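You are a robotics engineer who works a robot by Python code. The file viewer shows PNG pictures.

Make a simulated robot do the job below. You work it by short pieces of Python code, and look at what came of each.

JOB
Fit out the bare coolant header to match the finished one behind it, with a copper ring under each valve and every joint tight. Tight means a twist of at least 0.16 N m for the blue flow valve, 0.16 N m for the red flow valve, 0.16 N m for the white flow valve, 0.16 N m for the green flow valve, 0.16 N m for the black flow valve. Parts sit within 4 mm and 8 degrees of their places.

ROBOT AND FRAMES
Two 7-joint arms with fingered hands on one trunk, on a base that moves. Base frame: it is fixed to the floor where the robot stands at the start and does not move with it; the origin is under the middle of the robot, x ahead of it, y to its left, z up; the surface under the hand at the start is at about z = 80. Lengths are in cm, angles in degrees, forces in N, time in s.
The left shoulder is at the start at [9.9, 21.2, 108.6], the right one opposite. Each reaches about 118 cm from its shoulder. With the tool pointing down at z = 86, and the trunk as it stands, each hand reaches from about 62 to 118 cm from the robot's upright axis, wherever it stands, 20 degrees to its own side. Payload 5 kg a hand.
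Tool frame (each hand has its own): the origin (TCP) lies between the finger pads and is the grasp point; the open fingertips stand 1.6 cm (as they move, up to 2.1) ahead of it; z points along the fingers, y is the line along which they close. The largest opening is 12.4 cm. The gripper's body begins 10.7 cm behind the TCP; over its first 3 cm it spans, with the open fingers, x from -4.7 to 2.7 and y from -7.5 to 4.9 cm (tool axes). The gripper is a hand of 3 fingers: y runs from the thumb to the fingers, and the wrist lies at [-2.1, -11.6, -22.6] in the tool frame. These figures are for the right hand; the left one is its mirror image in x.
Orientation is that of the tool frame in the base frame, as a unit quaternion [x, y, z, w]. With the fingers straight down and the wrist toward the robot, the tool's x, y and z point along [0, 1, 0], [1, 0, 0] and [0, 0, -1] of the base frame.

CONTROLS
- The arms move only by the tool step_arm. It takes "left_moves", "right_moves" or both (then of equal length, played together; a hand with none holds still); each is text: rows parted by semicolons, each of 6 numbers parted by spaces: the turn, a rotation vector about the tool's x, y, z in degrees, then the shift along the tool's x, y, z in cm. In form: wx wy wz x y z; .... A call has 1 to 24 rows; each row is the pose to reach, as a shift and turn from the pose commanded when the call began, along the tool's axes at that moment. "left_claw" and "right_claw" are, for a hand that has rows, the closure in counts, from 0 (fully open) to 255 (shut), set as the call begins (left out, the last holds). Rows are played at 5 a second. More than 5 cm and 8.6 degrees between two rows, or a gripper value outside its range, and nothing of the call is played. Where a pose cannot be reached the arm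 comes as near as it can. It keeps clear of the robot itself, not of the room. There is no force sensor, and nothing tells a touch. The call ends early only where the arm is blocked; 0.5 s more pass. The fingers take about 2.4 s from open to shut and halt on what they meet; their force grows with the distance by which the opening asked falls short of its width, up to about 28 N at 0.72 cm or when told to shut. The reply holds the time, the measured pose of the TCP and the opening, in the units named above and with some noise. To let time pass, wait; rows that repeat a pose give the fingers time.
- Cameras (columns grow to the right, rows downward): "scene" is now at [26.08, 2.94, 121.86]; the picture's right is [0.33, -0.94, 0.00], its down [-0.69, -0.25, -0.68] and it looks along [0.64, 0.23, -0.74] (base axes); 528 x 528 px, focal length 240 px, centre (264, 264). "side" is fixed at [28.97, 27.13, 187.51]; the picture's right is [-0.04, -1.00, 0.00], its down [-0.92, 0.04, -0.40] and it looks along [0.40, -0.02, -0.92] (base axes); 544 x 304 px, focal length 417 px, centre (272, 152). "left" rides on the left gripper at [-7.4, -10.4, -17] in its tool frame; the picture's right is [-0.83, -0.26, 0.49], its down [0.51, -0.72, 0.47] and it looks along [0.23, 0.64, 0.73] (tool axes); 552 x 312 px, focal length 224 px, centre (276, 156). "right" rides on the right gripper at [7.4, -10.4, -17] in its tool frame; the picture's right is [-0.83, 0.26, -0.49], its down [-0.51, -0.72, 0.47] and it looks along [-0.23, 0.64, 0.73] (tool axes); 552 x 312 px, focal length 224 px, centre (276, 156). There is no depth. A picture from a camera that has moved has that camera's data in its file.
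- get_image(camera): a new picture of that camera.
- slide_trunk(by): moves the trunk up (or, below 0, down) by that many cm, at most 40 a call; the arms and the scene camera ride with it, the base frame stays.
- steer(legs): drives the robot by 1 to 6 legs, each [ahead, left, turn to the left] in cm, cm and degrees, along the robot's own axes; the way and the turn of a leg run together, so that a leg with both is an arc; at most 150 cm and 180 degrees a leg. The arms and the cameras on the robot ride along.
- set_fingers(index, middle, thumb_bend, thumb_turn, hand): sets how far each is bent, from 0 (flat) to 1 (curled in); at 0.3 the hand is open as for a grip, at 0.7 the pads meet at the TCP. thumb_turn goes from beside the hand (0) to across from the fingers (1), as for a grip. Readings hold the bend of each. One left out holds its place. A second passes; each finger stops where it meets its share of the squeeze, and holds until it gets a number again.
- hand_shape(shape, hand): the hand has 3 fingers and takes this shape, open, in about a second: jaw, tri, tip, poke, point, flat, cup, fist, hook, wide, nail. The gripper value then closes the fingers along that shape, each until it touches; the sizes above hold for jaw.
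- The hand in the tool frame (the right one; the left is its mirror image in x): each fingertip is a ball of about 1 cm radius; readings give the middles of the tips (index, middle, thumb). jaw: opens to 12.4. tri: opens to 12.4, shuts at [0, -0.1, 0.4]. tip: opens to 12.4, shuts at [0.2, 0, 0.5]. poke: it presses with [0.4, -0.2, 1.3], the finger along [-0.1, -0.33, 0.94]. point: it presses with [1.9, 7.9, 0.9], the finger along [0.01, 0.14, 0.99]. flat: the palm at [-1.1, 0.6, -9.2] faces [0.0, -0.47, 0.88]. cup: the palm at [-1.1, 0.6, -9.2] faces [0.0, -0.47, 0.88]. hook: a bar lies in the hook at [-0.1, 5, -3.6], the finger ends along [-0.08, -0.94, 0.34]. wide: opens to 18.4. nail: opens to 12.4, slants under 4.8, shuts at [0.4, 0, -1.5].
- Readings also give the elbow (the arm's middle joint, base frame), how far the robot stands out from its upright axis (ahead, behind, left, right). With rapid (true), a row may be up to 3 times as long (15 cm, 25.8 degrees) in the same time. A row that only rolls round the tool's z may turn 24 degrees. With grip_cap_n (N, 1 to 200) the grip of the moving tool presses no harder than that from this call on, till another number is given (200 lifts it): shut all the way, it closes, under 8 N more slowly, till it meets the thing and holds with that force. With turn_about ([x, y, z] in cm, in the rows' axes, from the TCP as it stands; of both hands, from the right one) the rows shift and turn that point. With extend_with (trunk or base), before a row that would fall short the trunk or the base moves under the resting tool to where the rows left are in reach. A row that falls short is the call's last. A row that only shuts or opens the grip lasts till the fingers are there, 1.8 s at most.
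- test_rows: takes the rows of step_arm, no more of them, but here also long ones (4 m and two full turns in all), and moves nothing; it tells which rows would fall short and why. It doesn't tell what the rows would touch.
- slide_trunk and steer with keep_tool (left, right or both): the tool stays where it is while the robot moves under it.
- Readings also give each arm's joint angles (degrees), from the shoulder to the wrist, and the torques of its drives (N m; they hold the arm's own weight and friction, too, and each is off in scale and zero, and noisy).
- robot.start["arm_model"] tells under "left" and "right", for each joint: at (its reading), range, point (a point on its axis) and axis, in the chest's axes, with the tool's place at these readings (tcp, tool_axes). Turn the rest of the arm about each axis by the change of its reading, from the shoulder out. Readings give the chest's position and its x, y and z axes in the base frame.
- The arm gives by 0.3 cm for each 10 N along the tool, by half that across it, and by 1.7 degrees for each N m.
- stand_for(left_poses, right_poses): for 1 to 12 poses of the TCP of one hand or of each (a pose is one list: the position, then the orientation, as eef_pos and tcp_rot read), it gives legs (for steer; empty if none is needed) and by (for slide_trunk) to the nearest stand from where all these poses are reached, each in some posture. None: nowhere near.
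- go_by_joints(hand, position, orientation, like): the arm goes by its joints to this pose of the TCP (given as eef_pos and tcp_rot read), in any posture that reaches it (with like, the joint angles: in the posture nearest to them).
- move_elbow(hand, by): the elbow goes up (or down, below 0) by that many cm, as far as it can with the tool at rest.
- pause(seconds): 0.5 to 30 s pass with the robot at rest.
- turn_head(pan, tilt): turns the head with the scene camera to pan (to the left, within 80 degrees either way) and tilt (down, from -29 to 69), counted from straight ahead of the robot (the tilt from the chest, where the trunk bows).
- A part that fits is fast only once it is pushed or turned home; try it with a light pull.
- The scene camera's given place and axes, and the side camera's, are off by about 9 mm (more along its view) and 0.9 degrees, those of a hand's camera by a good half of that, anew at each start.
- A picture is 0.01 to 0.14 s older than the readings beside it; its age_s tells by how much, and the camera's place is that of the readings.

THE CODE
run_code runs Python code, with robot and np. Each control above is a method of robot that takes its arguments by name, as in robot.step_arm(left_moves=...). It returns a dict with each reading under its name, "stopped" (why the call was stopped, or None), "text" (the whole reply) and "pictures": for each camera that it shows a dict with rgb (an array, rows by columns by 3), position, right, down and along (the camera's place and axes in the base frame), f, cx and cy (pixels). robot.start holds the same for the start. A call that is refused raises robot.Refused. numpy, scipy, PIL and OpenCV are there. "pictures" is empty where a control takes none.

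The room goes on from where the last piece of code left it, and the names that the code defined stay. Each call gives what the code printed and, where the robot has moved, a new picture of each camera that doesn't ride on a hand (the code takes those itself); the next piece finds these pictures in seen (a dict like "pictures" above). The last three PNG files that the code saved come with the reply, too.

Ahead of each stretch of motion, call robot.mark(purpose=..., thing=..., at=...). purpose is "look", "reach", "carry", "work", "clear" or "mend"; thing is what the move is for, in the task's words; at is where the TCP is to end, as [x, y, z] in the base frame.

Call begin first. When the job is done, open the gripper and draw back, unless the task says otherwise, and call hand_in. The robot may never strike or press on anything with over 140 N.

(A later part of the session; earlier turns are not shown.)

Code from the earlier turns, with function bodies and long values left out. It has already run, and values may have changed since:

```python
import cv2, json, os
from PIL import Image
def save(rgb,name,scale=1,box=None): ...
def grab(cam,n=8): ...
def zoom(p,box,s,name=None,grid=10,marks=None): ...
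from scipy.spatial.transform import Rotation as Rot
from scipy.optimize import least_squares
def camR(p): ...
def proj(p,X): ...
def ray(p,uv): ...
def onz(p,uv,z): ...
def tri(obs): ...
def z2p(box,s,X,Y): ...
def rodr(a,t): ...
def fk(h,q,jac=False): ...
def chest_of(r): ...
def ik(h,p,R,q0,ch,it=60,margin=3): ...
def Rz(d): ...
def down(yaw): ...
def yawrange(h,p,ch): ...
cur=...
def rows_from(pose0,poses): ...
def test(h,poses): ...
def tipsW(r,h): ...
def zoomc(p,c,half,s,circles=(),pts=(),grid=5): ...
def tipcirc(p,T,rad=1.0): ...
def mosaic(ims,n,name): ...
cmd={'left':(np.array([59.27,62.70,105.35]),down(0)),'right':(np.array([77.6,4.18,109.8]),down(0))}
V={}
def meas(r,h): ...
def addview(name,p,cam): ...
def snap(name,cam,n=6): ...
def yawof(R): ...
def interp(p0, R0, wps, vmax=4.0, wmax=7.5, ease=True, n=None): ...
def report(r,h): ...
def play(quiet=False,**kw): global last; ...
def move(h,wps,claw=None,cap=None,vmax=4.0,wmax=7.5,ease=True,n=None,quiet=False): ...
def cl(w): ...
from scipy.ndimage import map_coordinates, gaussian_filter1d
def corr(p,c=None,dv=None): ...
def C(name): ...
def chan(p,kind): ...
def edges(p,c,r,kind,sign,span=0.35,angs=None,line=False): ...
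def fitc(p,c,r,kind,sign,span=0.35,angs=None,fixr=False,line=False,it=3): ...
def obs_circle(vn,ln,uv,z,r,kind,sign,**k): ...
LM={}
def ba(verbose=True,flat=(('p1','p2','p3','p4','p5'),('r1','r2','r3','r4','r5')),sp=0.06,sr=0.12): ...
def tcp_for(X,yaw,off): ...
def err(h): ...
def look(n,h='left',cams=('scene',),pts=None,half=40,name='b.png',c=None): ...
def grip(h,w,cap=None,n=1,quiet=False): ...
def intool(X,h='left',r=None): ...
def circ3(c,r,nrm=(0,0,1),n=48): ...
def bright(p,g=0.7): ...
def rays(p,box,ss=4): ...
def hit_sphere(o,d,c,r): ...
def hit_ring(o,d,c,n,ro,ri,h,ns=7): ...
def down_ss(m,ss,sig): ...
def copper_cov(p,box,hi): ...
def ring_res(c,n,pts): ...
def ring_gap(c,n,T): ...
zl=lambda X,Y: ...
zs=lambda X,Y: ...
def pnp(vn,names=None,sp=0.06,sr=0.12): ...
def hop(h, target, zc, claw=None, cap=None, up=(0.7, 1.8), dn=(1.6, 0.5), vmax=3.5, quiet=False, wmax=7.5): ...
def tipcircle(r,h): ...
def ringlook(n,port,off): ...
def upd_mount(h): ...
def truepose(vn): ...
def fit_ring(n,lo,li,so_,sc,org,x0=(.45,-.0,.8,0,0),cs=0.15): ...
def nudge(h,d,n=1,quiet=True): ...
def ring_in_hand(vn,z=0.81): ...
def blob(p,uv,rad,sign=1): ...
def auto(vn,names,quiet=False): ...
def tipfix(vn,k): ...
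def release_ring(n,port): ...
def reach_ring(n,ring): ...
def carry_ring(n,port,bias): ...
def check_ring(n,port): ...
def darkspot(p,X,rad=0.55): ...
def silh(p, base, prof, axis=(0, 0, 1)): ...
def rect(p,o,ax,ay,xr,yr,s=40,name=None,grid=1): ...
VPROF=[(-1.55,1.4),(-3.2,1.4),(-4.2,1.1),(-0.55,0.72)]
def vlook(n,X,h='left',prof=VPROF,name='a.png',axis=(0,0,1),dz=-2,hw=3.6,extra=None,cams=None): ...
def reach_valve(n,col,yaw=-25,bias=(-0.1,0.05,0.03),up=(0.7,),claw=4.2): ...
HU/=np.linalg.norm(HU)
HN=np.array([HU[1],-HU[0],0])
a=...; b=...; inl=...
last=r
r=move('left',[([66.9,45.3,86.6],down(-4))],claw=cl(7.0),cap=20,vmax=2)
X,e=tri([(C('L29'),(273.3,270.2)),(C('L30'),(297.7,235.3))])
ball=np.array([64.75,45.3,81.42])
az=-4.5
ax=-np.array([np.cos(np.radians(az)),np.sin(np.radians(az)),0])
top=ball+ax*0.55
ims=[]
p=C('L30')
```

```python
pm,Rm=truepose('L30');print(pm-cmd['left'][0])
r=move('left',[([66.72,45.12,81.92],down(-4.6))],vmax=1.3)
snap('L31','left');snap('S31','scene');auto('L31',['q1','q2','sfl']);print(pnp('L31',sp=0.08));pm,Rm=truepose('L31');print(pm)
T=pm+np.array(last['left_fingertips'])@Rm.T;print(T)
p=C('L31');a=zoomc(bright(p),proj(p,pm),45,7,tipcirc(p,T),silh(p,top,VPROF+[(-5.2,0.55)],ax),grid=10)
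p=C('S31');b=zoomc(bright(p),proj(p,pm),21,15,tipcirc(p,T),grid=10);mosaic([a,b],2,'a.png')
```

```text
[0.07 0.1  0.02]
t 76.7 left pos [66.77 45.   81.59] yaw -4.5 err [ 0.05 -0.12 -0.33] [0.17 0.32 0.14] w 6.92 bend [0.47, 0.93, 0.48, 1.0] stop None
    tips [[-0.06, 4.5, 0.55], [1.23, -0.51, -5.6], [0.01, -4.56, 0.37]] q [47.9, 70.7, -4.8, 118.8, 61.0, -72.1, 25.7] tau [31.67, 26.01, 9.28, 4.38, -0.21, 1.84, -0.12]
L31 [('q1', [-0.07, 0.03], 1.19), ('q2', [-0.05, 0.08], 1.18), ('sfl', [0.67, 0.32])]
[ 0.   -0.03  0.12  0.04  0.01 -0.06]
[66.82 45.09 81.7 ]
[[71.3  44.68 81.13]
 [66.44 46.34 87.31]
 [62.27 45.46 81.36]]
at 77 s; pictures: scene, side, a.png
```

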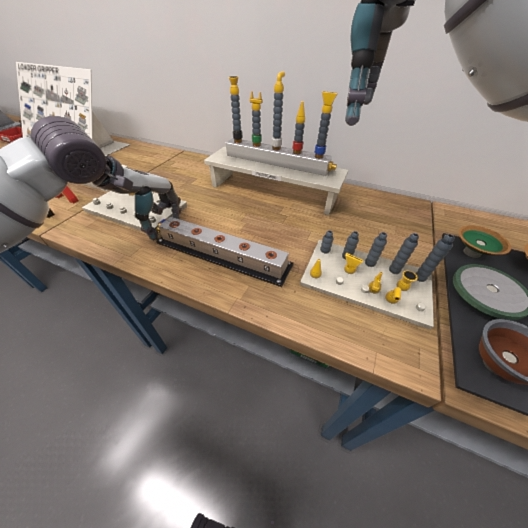

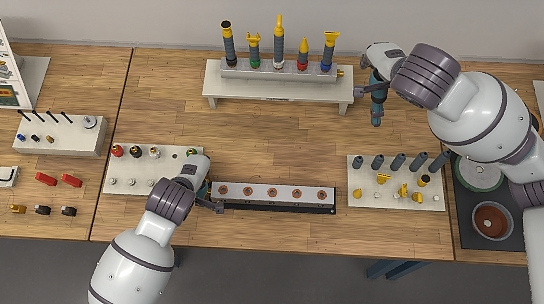

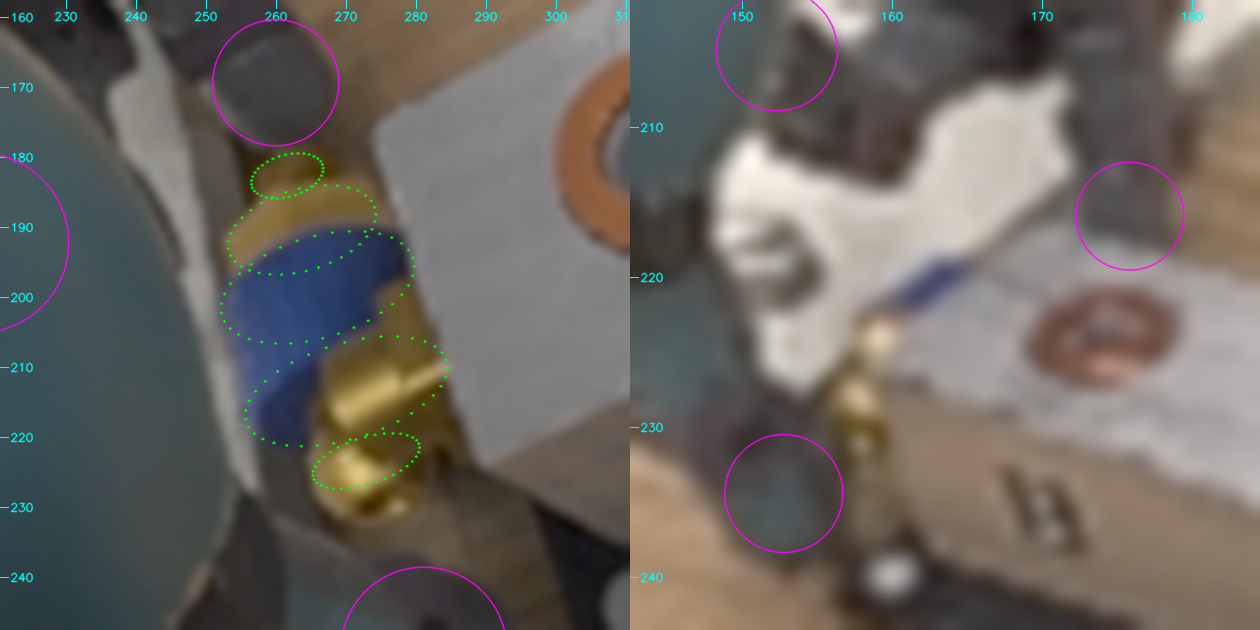

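```python
t_=(cmd['left'][0]+[0,0,0.2],cmd['left'][1])
r=play(left=[t_]*8,left_claw=cl(4.5),grip_cap_n=5)
def vcheck(n,top,ax,lms=('q1','q2','sfl'),half=45):
    vn='L%d'%n;snap(vn,'left');snap('S%d'%n,'scene');auto(vn,lms);pnp(vn,sp=0.08);pm,Rm=truepose(vn);T=pm+np.array(last['left_fingertips'])@Rm.T;print('tcp',pm,'tips',T[0],T[2])
    if callable(top): top,ax=top(pm,Rm)
    p=C(vn);a=zoomc(bright(p),proj(p,pm),half,630//(2*half),tipcirc(p,T),silh(p,top,VPROF+[(-5.2,0.55)],ax),grid=10)
    p=C('S%d'%n);b=zoomc(bright(p),proj(p,pm),21,15,tipcirc(p,T),silh(p,top,VPROF+[(-5.2,0.55)],ax),grid=10);mosaic([a,b],2,'a.png')
vcheck(32,top,ax)
```

```text
t 78.5 left pos [66.73 45.06 82.11] yaw -4.5 err [ 0.01 -0.06 -0.01] [0.17 0.32 0.14] w 5.04 bend [0.54, 0.99, 0.54, 1.0] stop None
    tips [[0.03, 3.36, 0.45], [1.3, -0.48, -6.78], [-0.03, -3.6, 0.37]] q [48.3, 70.8, -4.8, 118.8, 61.2, -72.4, 25.7] tau [31.85, 25.11, 10.26, 3.06, 0.07, 1.38, -0.14]
L32 [('q1', [0.13, 0.14], 1.2), ('q2', [0.14, 0.11], 1.2), ('sfl', [-1.77, -0.09])]
tcp [66.87 45.09 82.01] tips [70.22 44.85 81.54] [63.28 45.34 81.66]
at 79 s; pictures: scene, side, a.png
```

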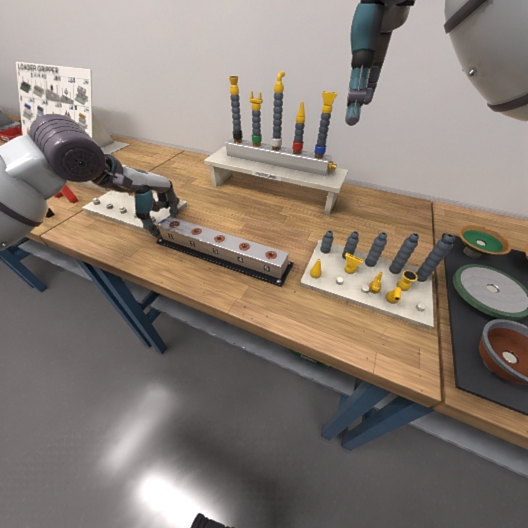

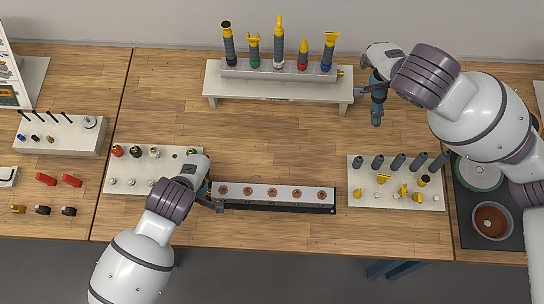

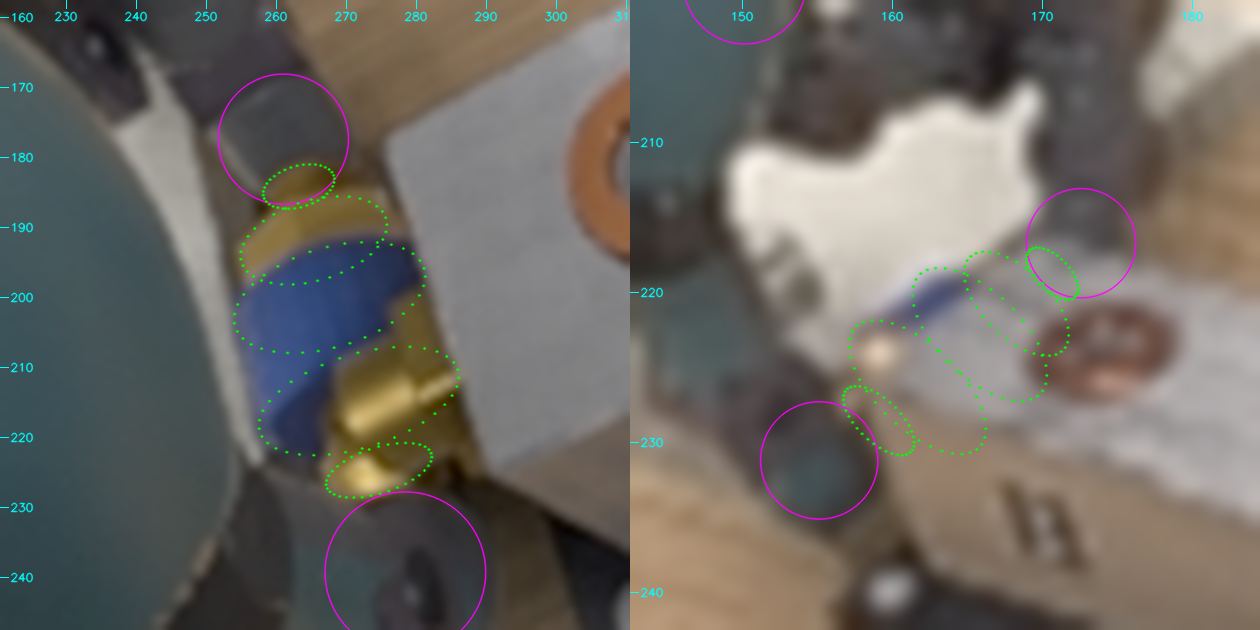

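```python
pm,Rm=truepose('L32');top_t=Rm.T@(np.array([64.2,45.33,81.62])-pm);ax_t=Rm.T@(np.array([64.2,45.33,81.62])-[69.3,44.9,81.3]);ax_t/=np.linalg.norm(ax_t)
inh=lambda pm,Rm:(pm+Rm@top_t,Rm@ax_t)
p0,R=cmd['left']
r=play(left=[(p0+d,R) for d in np.array([[0.1,0.08,0.3],[0.3,0.25,0.8],[0.5,0.5,1.4],[0.7,0.65,2.0],[0.9,0.7,2.5]])])
vcheck(33,inh,None)
def lean(yaw,lam): return down(yaw)@Rot.from_euler('y',lam,degrees=True).as_matrix()
cur['left']=cmd['left']
for y2 in (0,20):
    print(test('left',[([76,33,88],down(y2-90)),([76,33,82],down(y2-90)),([76,33,88],down(y2-90)),([76,35,86],lean(y2,-45)),([76,33,81.7],lean(y2,-45)),([76,33,90],lean(y2,-45)),([66,38,91],lean(y2-20,45)),([64.3,39.2,87],lean(y2-20,45))]))
```

```text
t 79.8 left pos [67.53 45.91 84.58] yaw -4.5 err [-0.09  0.09 -0.04] [0.17 0.32 0.14] w 5.0 bend [0.54, 1.0, 0.54, 1.0] stop None
    tips [[-0.1, 3.35, 0.5], [1.36, -0.24, -6.9], [-0.01, -3.57, 0.38]] q [52.1, 71.1, -5.4, 117.4, 63.3, -74.5, 24.3] tau [33.74, 25.35, 10.71, 2.5, -0.2, 1.84, 0.02]
L33 [('q1', [-0.07, 0.04], 1.18), ('q2', [-0.02, 0.1], 1.17), ('sfl', [0.38, 0.77])]
tcp [67.61 45.94 84.52] tips [70.94 45.58 84.  ] [64.05 46.21 84.17]
every row is in reach
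left fingertips at the last pose, as now bent (base frame): [[67.5, 38.4, 86.5], [62.6, 35.6, 92.7], [61.0, 40.7, 86.6]]
every row is in reach
left fingertips at the last pose, as now bent (base frame): [[67.6, 39.5, 86.5], [64.0, 35.3, 92.7], [60.7, 39.5, 86.6]]
at 80 s; pictures: scene, side, a.png
```

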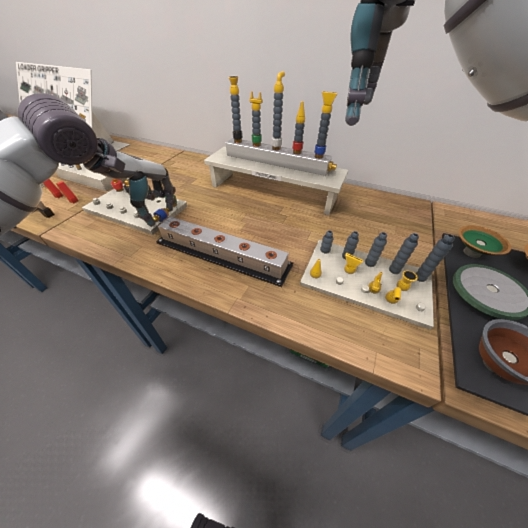

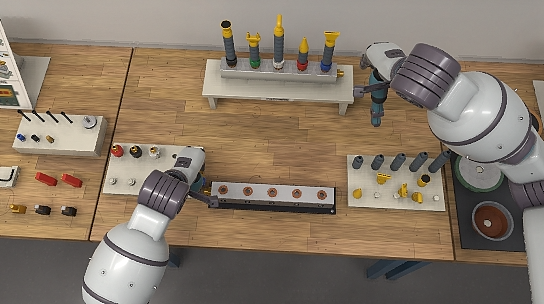

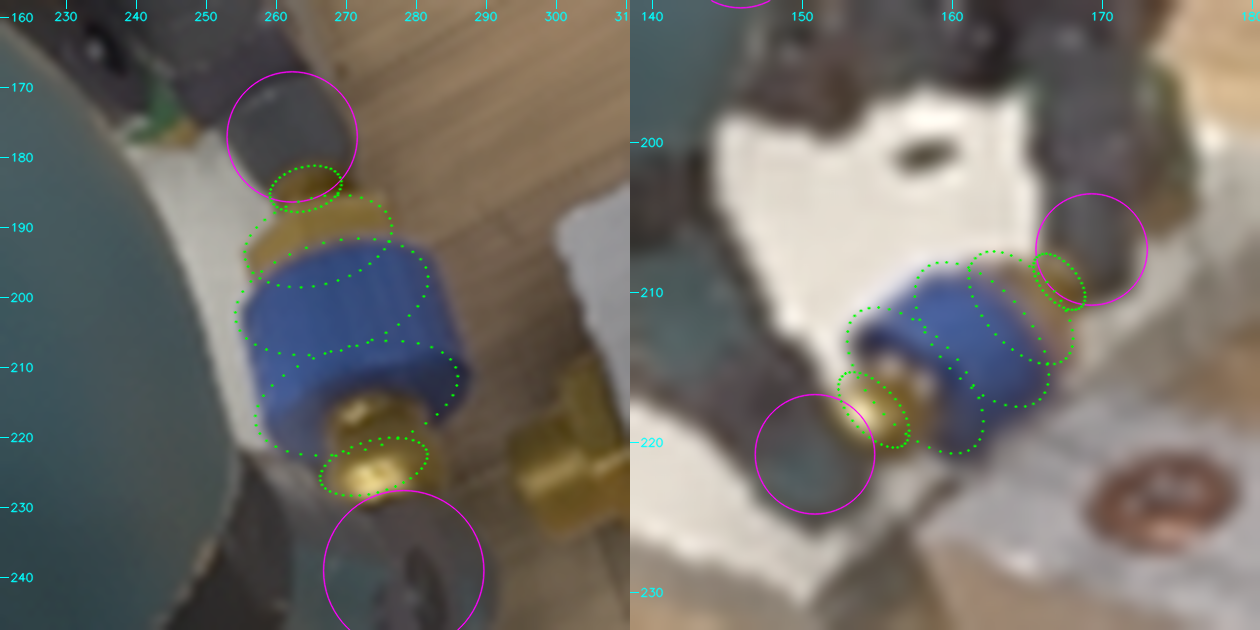

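```python
robot.mark(purpose='mend',thing='blue flow valve',at=[76.5,34,81.95])
r=move('left',[([72.5,44.4,84.7],down(-12)),([75.2,40,84.5],down(-45)),([76.5,34.3,83.6],down(-78)),([76.5,34,82.9],down(-80))],vmax=2.2,wmax=7,quiet=True)
e=err('left');print(e,last['left_grip_width'])
r=move('left',[(np.array([76.5,34,82.0])-[0,0,e[2]],down(-80))],n=3)
vcheck(34,inh,None,lms=('q1','q2'))
```

```text
[ 0.02  0.01 -0.01] 4.71
t 83.9 left pos [76.42 34.07 82.07] yaw -80.0 err [-0.08  0.07  0.06] [-0.11 -0.01 -0.02] w 4.71 bend [0.54, 1.0, 0.55, 1.0] stop None
    tips [[-0.03, 3.27, 0.48], [1.36, -0.24, -6.9], [-0.01, -3.57, 0.38]] q [83.0, 47.2, -25.9, 88.1, 90.6, -94.8, -53.9] tau [55.55, 12.17, 6.74, 5.44, 1.42, 1.1, -0.21]
L34 [('q1', [-0.05, -0.1], 1.18), ('q2', [0.07, -0.06], 1.19)]
tcp [76.37 34.04 82.1 ] tips [76.89 30.82 81.63] [75.75 37.56 81.72]
at 84 s; pictures: scene, side, a.png
```

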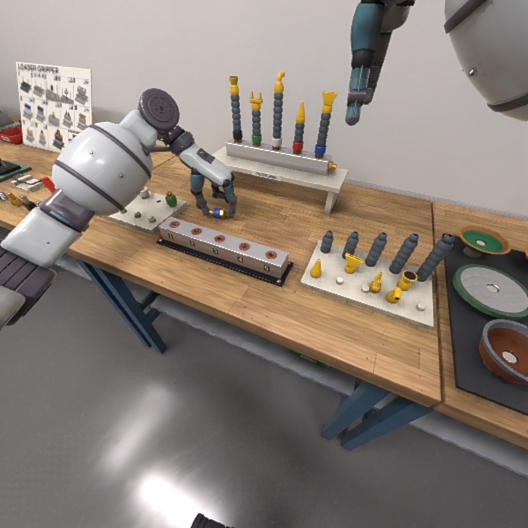

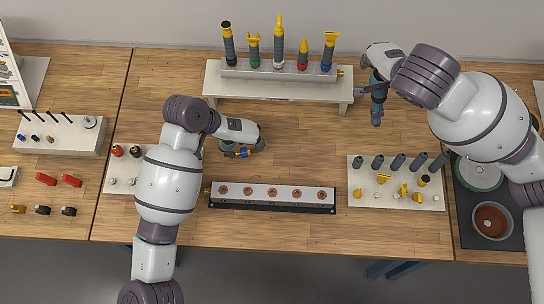

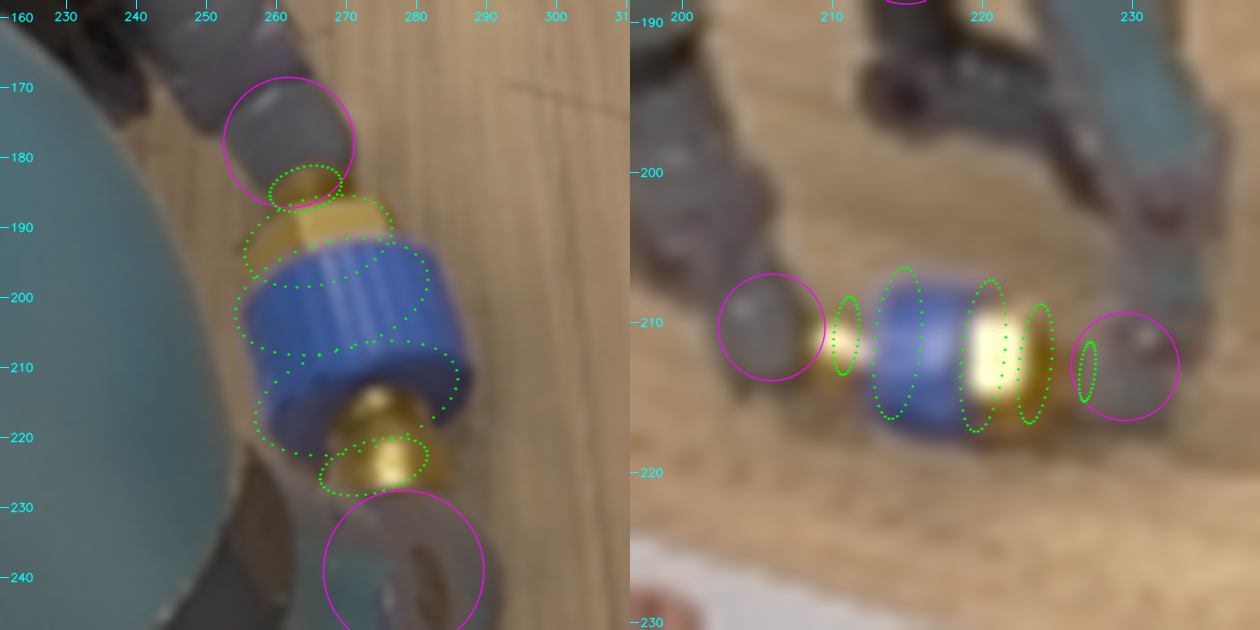

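```python
r=play(left=[cmd['left']]*3,left_claw=cl(6.3))
vcheck(35,inh,None,lms=('q1','q2'))
```

```text
t 85.7 left pos [76.39 34.09 81.96] yaw -80.0 err [-0.11  0.09 -0.05] [-0.12  0.1  -0.02] w 6.43 bend [0.49, 0.93, 0.51, 1.0] stop None
    tips [[0.03, 4.11, 0.53], [1.3, -0.37, -5.76], [0.01, -4.31, 0.48]] q [82.9, 47.2, -25.9, 88.1, 90.6, -94.8, -53.9] tau [55.54, 13.68, 7.75, 6.15, 1.64, 1.02, -0.1]
L35 [('q1', [0.09, 0.04], 1.18), ('q2', [0.2, 0.14], 1.18)]
tcp [76.38 34.03 81.98] tips [77.11 29.98 81.45] [75.66 38.28 81.49]
at 86 s; pictures: scene, side, a.png
```

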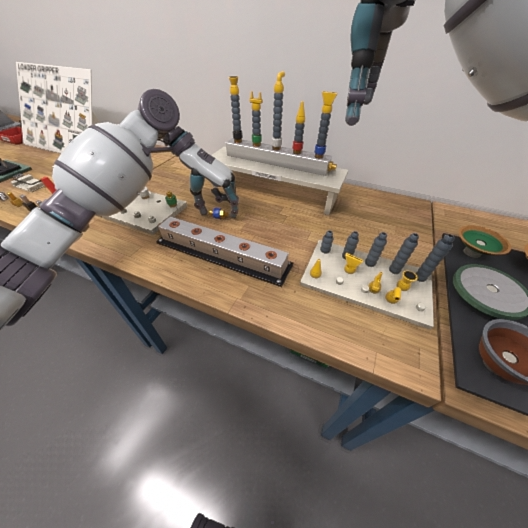

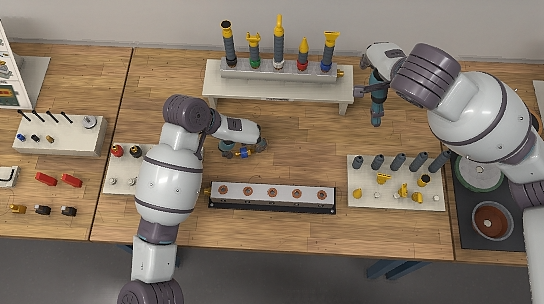

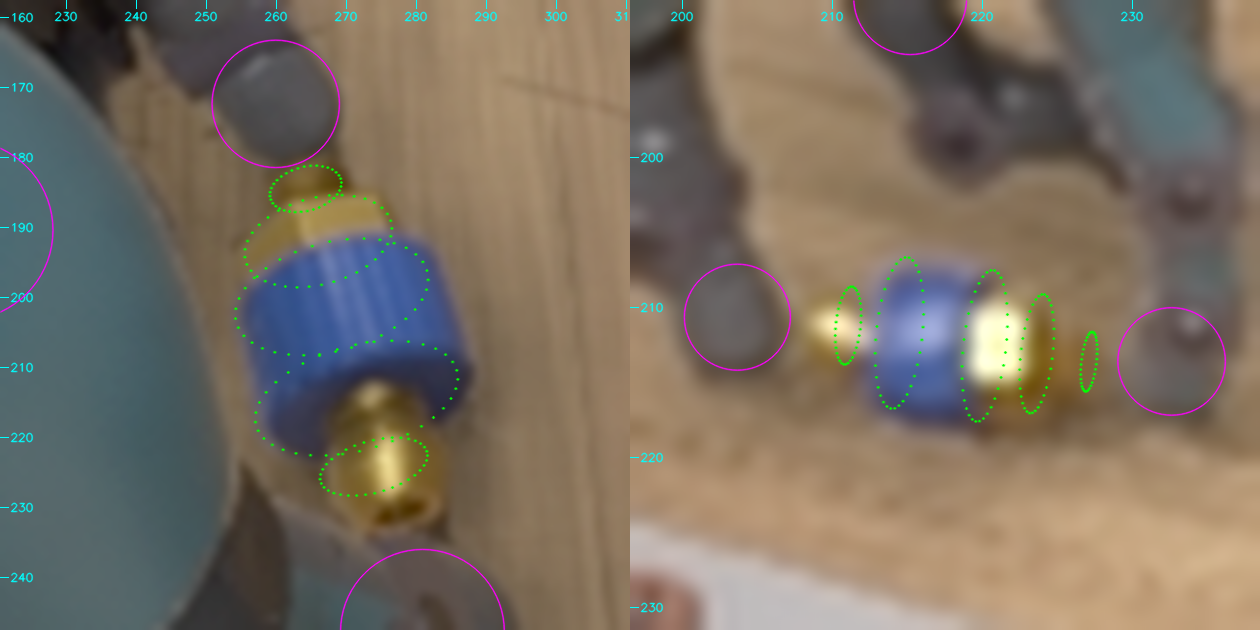

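```python
from scipy.spatial import ConvexHull
def basis(ax):
    ax=np.array(ax,float)/np.linalg.norm(ax);a=np.cross(ax,[1,0.13,0.07] if abs(ax[0])<0.9 else [0,1,0.1]);a/=np.linalg.norm(a);return np.array([a,np.cross(ax,a),ax]).T
def ballprof(zc,r,z0,z1,n=9): zs=np.linspace(z0,z1,n);return [(z,np.sqrt(max(r*r-(z-zc)**2,1e-4))) for z in zs]
def valve_parts(d):
    return [('brass',ballprof(-d['bz'],d['br'],0,-1.1)),('brass',[(-1.1,d['nr']),(-d['t'],d['nr'])]),('body',[(-d['t'],d['R']-0.08),(-d['t']-0.08,d['R']),(-d['b']+0.08,d['R']),(-d['b'],d['R']-0.08)]),('brass',[(-d['b'],1.13),(-d['h'],1.13)],0.4),('brass',[(-d['h'],d['sr']),(-d['e']+0.1,d['sr']),(-d['e'],d['sr']-0.1)])]
VD=dict(bz=0.58,br=0.74,nr=0.6,t=1.55,b=3.2,R=1.42,h=4.15,sr=0.55,e=5.15)
def colclass(rgb,kind):
    R,G,B=rgb[...,0],rgb[...,1],rgb[...,2];S=R+G+B+1
    if kind=='brass': return ((R-B)/S>0.17)&((G-B)/S>0.11)&(R>=G-3)
    if kind=='yellow': return ((G-B)/S>0.2)&(R>=G-3)
    if kind=='blue': return (B-R)/S>0.12
    if kind=='red': return (R-G)/S>0.2
    if kind=='green': return (G-R)/S>0.12
    if kind=='white': return (S>230)&(np.abs(R-B)/S<0.06)
    if kind=='black': return (S<130)&(np.abs(R-B)/S<0.08)
    if kind=='hose': return ((B-R)/S>0.02)&((B-R)/S<0.16)&(B>=G)
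def outline(p,org,ax,parts,step=1.2):
    Bm=basis(ax);t=np.linspace(0,2*np.pi,48,endpoint=False);H=[]
    for k,pt in enumerate(parts):
        idx=[(j,a) for j in range(len(pt[1])) for a in t];Lc=np.array([[pt[1][j][1]*np.cos(a),pt[1][j][1]*np.sin(a),pt[1][j][0]] for j,a in idx])
        u=proj(p,org+Lc@Bm.T);hv=ConvexHull(u).vertices;H.append((u[hv],Lc[hv],[idx[i] for i in hv],np.mean(Lc[:,2])))
    zc=(p['position']-org)@Bm[:,2];out=[]
    for k,(u,Lc,idx,zm) in enumerate(H):
        nxt=np.roll(np.arange(len(u)),-1);seg=np.linalg.norm(u[nxt]-u,axis=1);cum=np.r_[0,np.cumsum(seg)]
        for s in np.arange(0,cum[-1],step):
            i=np.searchsorted(cum,s,'right')-1;f=(s-cum[i])/seg[i];q=u[i]*(1-f)+u[nxt[i]]*f;tg=(u[nxt[i]]-u[i])/seg[i];nr=np.array([tg[1],-tg[0]])
            hid=False
            for k2,(u2,_,_,zm2) in enumerate(H):
                if k2==k: continue
                dd=cv2.pointPolygonTest(u2.astype(np.float32),(float(q[0]),float(q[1])),True)
                if abs(zm2-zc)<abs(zm-zc):
                    if dd>-0.8: hid=True;break
                elif parts[k2][0]==parts[k][0] and dd>-0.5: hid=True;break
            if not hid: out.append((k,idx[i],idx[nxt[i]],f,q,nr))
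    return out
def locpt(parts,k,i0,i1,f):
    g=lambda ja:np.array([parts[k][1][ja[0]][1]*np.cos(ja[1]),parts[k][1][ja[0]][1]*np.sin(ja[1]),parts[k][1][ja[0]][0]]);return g(i0)*(1-f)+g(i1)*f
def find_edges(p,ol,parts,col,rng,mask=None):
    im=p['rgb'].astype(np.float32);ss=np.arange(-rng-1.6,rng+1.61,0.1);res=[]
    if not ol: return res
    Q=np.array([o[4] for o in ol])[:,None]+ss[None,:,None]*np.array([o[5] for o in ol])[:,None]
    v=np.stack([map_coordinates(im[...,c],[Q[...,1],Q[...,0]],order=3,mode='nearest',prefilter=False) for c in range(3)],-1)
    g=np.linalg.norm(gaussian_filter1d(v,3,axis=1,order=1,mode='nearest'),axis=2)*10
    for o,vv,gg in zip(ol,v,g):
        if mask is not None and mask(o[4]): continue
        kind=parts[o[0]][0];kind=col if kind=='body' else kind;best=None
        for j in range(16,len(ss)-16):
            if gg[j]>=gg[j-1] and gg[j]>gg[j+1] and gg[j]>5 and colclass(vv[j-14],kind):
                sc=gg[j]*np.exp(-0.5*(ss[j]/rng)**2)
                if best is None or sc>best[0]: best=(sc,ss[j],gg[j])
        if best: res.append((o,o[4]+o[5]*best[1],min(1,best[2]/15)*(parts[o[0]][2] if len(parts[o[0]])>2 else 1)))
    return res
def fit_rev(views,org,ax,mk,dims,col,free=(),prior=None,rngs=(2.5,1.8,1.2,1.0),show='a.png',hw=3.6,zmid=-2.5,masks={},quiet=False):
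    org=np.array(org,float);ax=np.array(ax,float)/np.linalg.norm(ax);dims=dict(dims);cams=[C(v) for v in views];d0=dict(dims)
    for rng in rngs:
        parts=mk(dims);E=[find_edges(p,outline(p,org,ax,parts),parts,col,rng*(1 if p['cam'] in('left','right') else 0.7),masks.get(v)) for p,v in zip(cams,views)];B0=basis(ax)
        def un(x):
            Rr=Rot.from_rotvec(B0@np.r_[x[3:5],0]).as_matrix();dd=dict(dims);dd.update({k:x[5+i] for i,k in enumerate(free)});return org+x[:3],Rr@B0,dd
        def f(x):
            o,Bm,dd=un(x);pp=mk(dd);res=[]
            for p,e in zip(cams,E):
                if not e: continue
                Lc=np.array([locpt(pp,*q[0][:4]) for q in e]);u=np.atleast_2d(proj(p,o+Lc@Bm.T));z=((u-np.array([q[1] for q in e]))*np.array([q[0][5] for q in e])).sum(1)*np.array([q[2] for q in e])/(0.35 if p['cam'] in('left','right') else 0.6)
                res.append(np.sign(z)*np.sqrt(np.log1p(z*z)))
            res.append([(dd[k]-d0[k])/0.15 for k in free]);res.append(x[:3]/1.0);res.append(x[3:5]/0.3)
            if prior: res.append(np.atleast_1d(prior(o,Bm[:,2])))
            return np.concatenate(res)
        so=least_squares(f,np.r_[np.zeros(5),[dims[k] for k in free]]);org,Bm,dims=un(so.x);ax=Bm[:,2]
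    sd=np.sqrt(np.diag(np.linalg.inv(so.jac.T@so.jac)))
    if not quiet: print('fit org',org,'axis',np.round(ax,3).tolist(),'tilt %.1f'%np.degrees(np.arccos(abs(ax[2]))),'n',[len(e) for e in E],'sd',sd[:3],np.degrees(sd[3:5]),'rms %.2f'%np.sqrt(np.mean(so.fun**2)),{k:round(dims[k],2) for k in free})
    if show:
        ims=[];parts=mk(dims)
        for p,e in zip(cams,E):
            X=org+ax*zmid;half=int(hw*p['f']/((X-p['position'])@camR(p)[:,2]))+2
            im=zoomc(bright(p),proj(p,X),half,int(540/(2*half))+1,[(q[1][0],q[1][1],0.12) for q in e],[o[4] for o in outline(p,org,ax,parts,0.7)],grid=10);ims.append(cv2.resize(im,(520,520),interpolation=cv2.INTER_AREA))
        mosaic(ims,min(3,len(ims)),show)
    return org,ax,dims
snap('D35','side')
pm,Rm=truepose('L35');t0_,a0=inh(pm,Rm)
vt,va,dd=fit_rev(['L35','S35','D35'],t0_+[-0.1,0,-0.1],a0,valve_parts,VD,'blue',free=('br','t','b','R','h','e','sr'))
```

```text
fit org [75.93 36.61 81.22] axis [-0.142, 0.99, -0.022] tilt 88.7 n [131, 29, 49] sd [0.04 0.02 0.07] [0.51 1.13] rms 0.44 {'br': np.float64(0.81), 't': np.float64(1.43), 'b': np.float64(3.29), 'R': np.float64(1.46), 'h': np.float64(4.17), 'e': np.float64(5.24), 'sr': np.float64(0.57)}
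at 86 s; pictures: a.png
```

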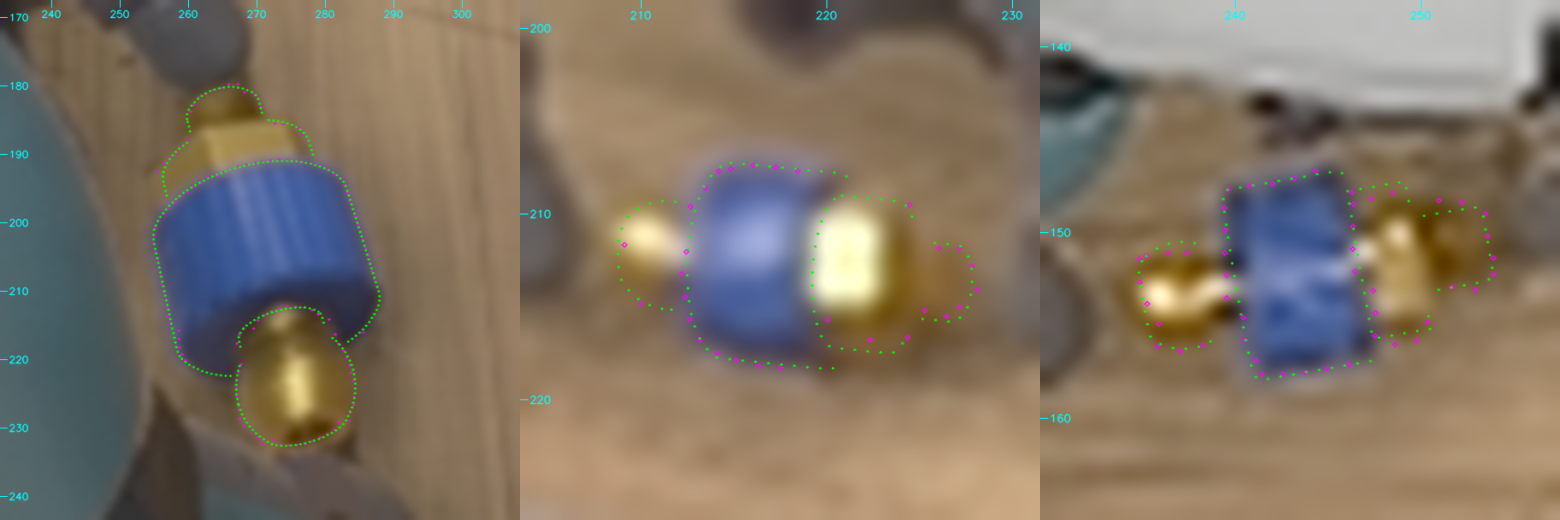

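```python
VD.update(bz=0.6,br=0.79,t=1.46,b=3.27,R=1.44,h=4.17,sr=0.56,e=5.2)
vt,va,_=fit_rev(['L35','S35','D35'],vt,va,valve_parts,VD,'blue',show=None)
mid=vt-va*2.33;psi=np.degrees(np.arctan2(va[1],va[0]))-90;Rp=lean(psi,-45);mid[2]=81.42
tp=mid-Rp@[0,-0.08,0.43];print(psi,mid,tp)
robot.mark(purpose='mend',thing='blue flow valve',at=list(tp))
p0,R0=cmd['left']
rows=[(p0+[0,0,z],R0) for z in (0.8,2.2,3.6)]+interp(p0+[0,0,3.6],R0,[(tp+[0,1.0,5.2],lean(-35,-22)),(tp+[0,1.2,3.4],Rp),(tp+[0,0,0.15],Rp)],vmax=1.6,wmax=7.5)
print(len(rows));r=play(left=rows,left_claw=cl(5.6),grip_cap_n=20)
def vfit(n,org,ax,col,lms=('q1','q2','sfl','sfr'),cams='LS',**k):
    vn='L%d'%n;snap(vn,'left');auto(vn,lms);pnp(vn,sp=0.08)
    if 'S' in cams: snap('S%d'%n,'scene')
    if 'D' in cams: snap('D%d'%n,'side')
    pm,Rm=truepose(vn)
    if callable(org): org,ax=org(pm,Rm)
    o,a,_=fit_rev([c+str(n) for c in cams],org,ax,valve_parts,VD,col,**k);T=pm+np.array(last['left_fingertips'])@Rm.T
    print('tcp',pm,'true-cmd',pm-cmd['left'][0],'top in tool',Rm.T@(o-pm),'axis in tool',np.round(Rm.T@a,3).tolist())
    print('tips along axis',(T-o)@a,'radial',np.round(T-o-np.outer((T-o)@a,a),2).tolist());return o,a
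vt,va=vfit(36,vt,va,'blue',cams='LSD',lms=())
zoom(V['L36'],(0,0,552,312),2,'b.png',grid=20,marks=[proj(C('L36'),LM[l]) for l in LM]);
```

```text
fit org [75.87 36.66 81.33] axis [-0.14, 0.99, -0.027] tilt 88.4 n [129, 26, 49] sd [0.03 0.02 0.04] [0.31 0.52] rms 0.51 {}
8.03092850714836 [76.2  34.35 81.42] [76.24 34.66 81.72]
20
t 90.2 left pos [76.14 34.67 81.74] yaw 8.1 err [-0.1   0.01 -0.13] [0.16 0.02 0.04] w 5.48 bend [0.52, 0.93, 0.53, 1.0] stop None
    tips [[0.02, 3.73, 0.44], [1.35, -0.36, -5.6], [0.01, -3.77, 0.39]] q [52.5, 55.2, -6.4, 106.0, 76.9, -56.5, 39.2] tau [38.02, 22.74, 8.7, 5.82, 0.91, 2.5, 0.01]
L36 []
fit org [75.83 36.65 81.49] axis [-0.17, 0.985, 0.007] tilt 89.6 n [109, 25, 47] sd [0.04 0.02 0.05] [0.34 0.49] rms 0.56 {}
tcp [76.21 34.82 81.77] true-cmd [-0.02  0.16 -0.11] top in tool [ 1.51 -0.13 -1.12] axis in tool [0.703, -0.031, -0.711]
tips along axis [-2.28  3.08 -2.02] radial [[3.73, 0.64, -0.03], [-0.13, -0.04, 3.27], [-3.65, -0.63, 0.01]]
at 90 s; pictures: scene, side, a.png, b.png
```

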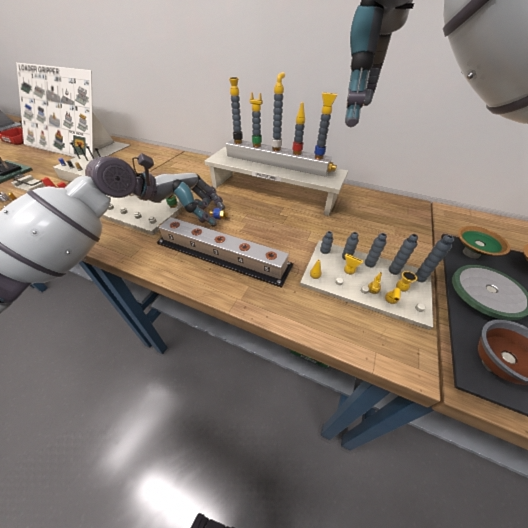

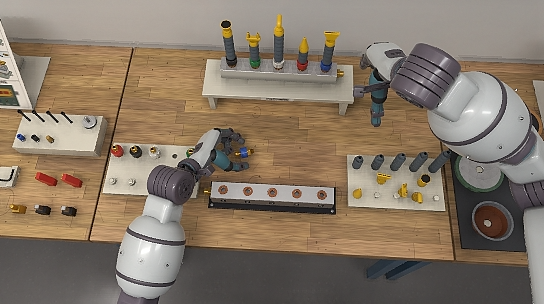

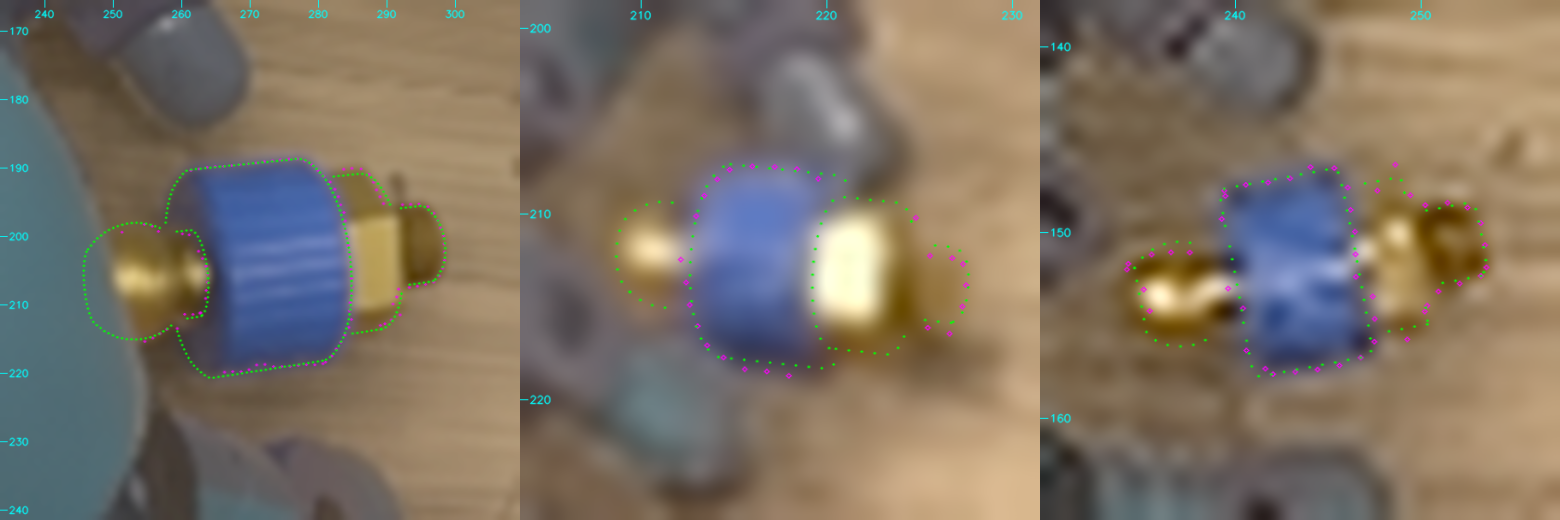

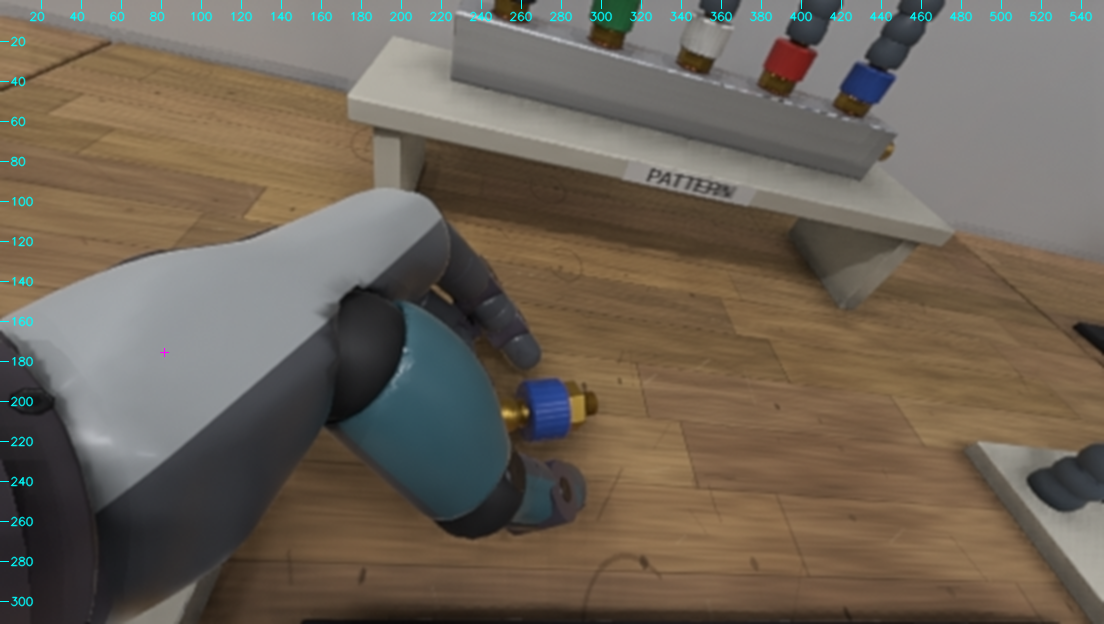

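```python
t_=(cmd['left'][0]-va*0.15+[0,0,-0.08],cmd['left'][1])
r=play(left=[t_]*11,left_claw=cl(2.2),grip_cap_n=6)
vt,va=vfit(37,vt,va,'blue',cams='LS',lms=(),show=None)
pm,Rm=truepose('L37');top_t=Rm.T@(vt-pm);ax_t=Rm.T@va
if 2.5<last['left_grip_width']<3.1:
    p0,R=cmd['left'];r=play(left=[(p0+[0,0,z],R) for z in (0.3,0.8,1.5)])
    vt,va=vfit(38,inh,None,'blue',cams='LSD',lms=())
```

```text
t 92.7 left pos [76.16 34.56 81.7 ] yaw 8.1 err [-0.1   0.04 -0.09] [0.16 0.02 0.04] w 2.49 bend [0.61, 1.0, 0.61, 1.0] stop None
    tips [[-0.26, 2.21, 0.53], [1.23, -0.37, -7.03], [0.06, -2.35, 0.35]] q [52.6, 55.1, -6.5, 106.1, 76.7, -56.5, 39.3] tau [39.42, 22.81, 8.47, 6.64, 1.08, 2.31, -0.17]
L37 []
fit org [75.87 36.58 81.6 ] axis [-0.126, 0.992, 0.018] tilt 89.0 n [83, 23] sd [0.05 0.02 0.06] [0.37 0.54] rms 0.51 {}
tcp [76.26 34.66 81.75] true-cmd [ 0.    0.15 -0.04] top in tool [ 1.49 -0.13 -1.27] axis in tool [0.696, 0.013, -0.718]
tips along axis [-2.48  3.95 -2.19] radial [[2.35, 0.3, 0.0], [-0.28, -0.11, 4.2], [-2.18, -0.27, -0.1]]
at 93 s; pictures: scene, side
```

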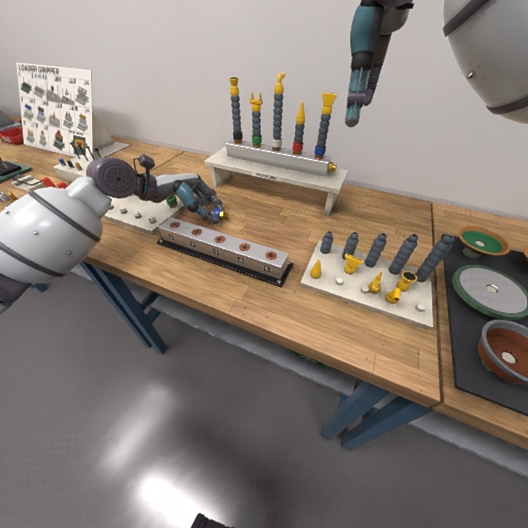

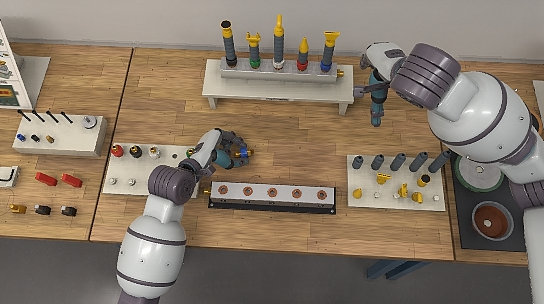

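```python
p0,R=cmd['left'];r=play(left=[(p0+[0,0,z],R) for z in (0.3,0.8,1.5)])
vt,va=vfit(38,inh,None,'blue',cams='LSD',lms=())
```

```text
t 93.6 left pos [76.11 34.5  83.14] yaw 8.1 err [-0.15 -0.02 -0.15] [ 0.24 -0.05  0.07] w 2.48 bend [0.61, 1.0, 0.61, 1.0] stop None
    tips [[-0.26, 2.21, 0.53], [1.2, -0.32, -7.09], [0.06, -2.35, 0.35]] q [53.6, 55.6, -6.4, 106.5, 76.9, -57.5, 40.3] tau [40.9, 22.9, 9.44, 6.04, 0.95, 2.53, -0.18]
L38 []
fit org [75.64 36.6  83.15] axis [-0.149, 0.989, 0.024] tilt 88.6 n [89, 16, 44] sd [0.04 0.02 0.06] [0.37 0.49] rms 0.55 {}
tcp [76.25 34.61 83.12] true-cmd [-0.02  0.09 -0.17] top in tool [ 1.44 -0.32 -1.47] axis in tool [0.694, -0.011, -0.72]
tips along axis [-2.64  3.89 -2.24] radial [[2.48, 0.38, -0.17], [0.06, -0.09, 4.07], [-2.03, -0.3, -0.27]]
at 94 s; pictures: scene, side, a.png
```

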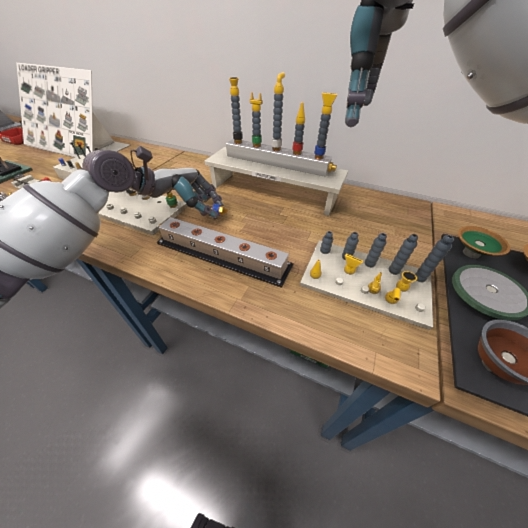

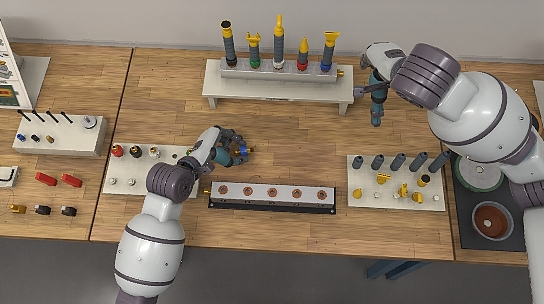

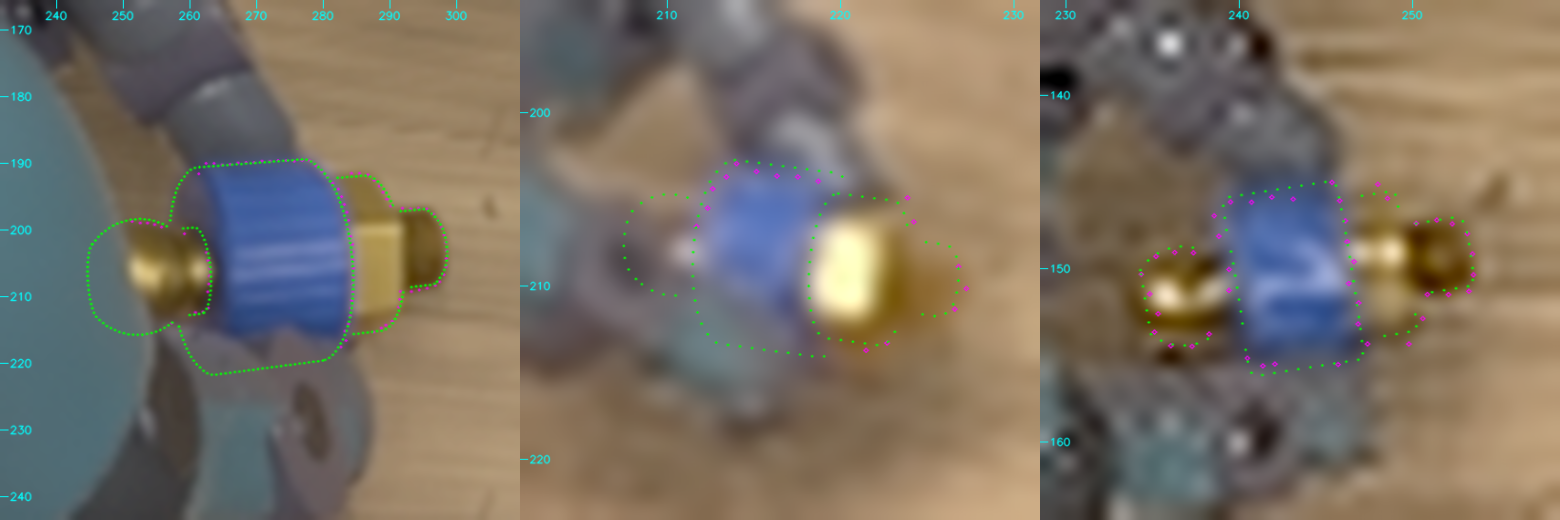

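```python
def pinch_prior(vn,ks=(0,2)):
    pm,Rm=truepose(vn);T=pm+np.array(V[vn]['r'][V[vn]['cam']+'_fingertips'])@Rm.T
    def pr(o,a):
        d=[np.linalg.norm(np.cross(T[k]-o,a)) for k in ks];return [(x-np.mean(d))/0.03 for x in d]
    return pr
vt,va,_=fit_rev(['L38','S38','D38'],vt,va,valve_parts,VD,'blue',prior=pinch_prior('L38'),show=None)
pm,Rm=truepose('L38');top_t=Rm.T@(vt-pm);ax_t=Rm.T@va;print(top_t,ax_t)
def align(R,ax_t,want=(0,0,1)):
    a=R@ax_t;w=np.cross(a,want);s=np.linalg.norm(w);return R if s<1e-9 else Rot.from_rotvec(w/s*np.arctan2(s,a@np.array(want))).as_matrix()@R
Rq=align(lean(-60,45),ax_t);tipz=85.9
tq=np.r_[LM['p1'][:2],tipz+5.2]-Rq@top_t;print(tq)
p0,R0=cmd['left'];Rh=R0@Rot.from_rotvec(Rot.from_matrix(R0.T@Rq).as_rotvec()*0.5).as_matrix()
wps=[(p0+[-0.5,0,3.5],R0@Rot.from_rotvec(Rot.from_matrix(R0.T@Rq).as_rotvec()*0.12).as_matrix()),([72.5,36,90.3],Rh),(tq+[0.6,-0.2,1.0],Rq),(tq,Rq)]
cur['left']=cmd['left'];rows=interp(p0,R0,wps,vmax=2.2,wmax=7.5);print(len(rows),test('left',rows+[(tq-[0,0,2],Rq),(tq-[0,0,2],Rz(-40)@Rq)]))
```

```text
fit org [75.88 36.48 82.85] axis [-0.138, 0.99, 0.013] tilt 89.3 n [91, 23, 36] sd [0.03 0.01 0.04] [0.38 0.51] rms 0.66 {}
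[ 1.55 -0.1  -1.15] [ 0.7   0.   -0.71]
[64.17 39.26 89.2 ]
17 every row is in reach
left fingertips at the last pose, as now bent (base frame): [[64.0, 37.1, 86.6], [60.2, 40.4, 93.0], [64.8, 41.6, 86.9]]
at 94 s; pictures: scene, side
```

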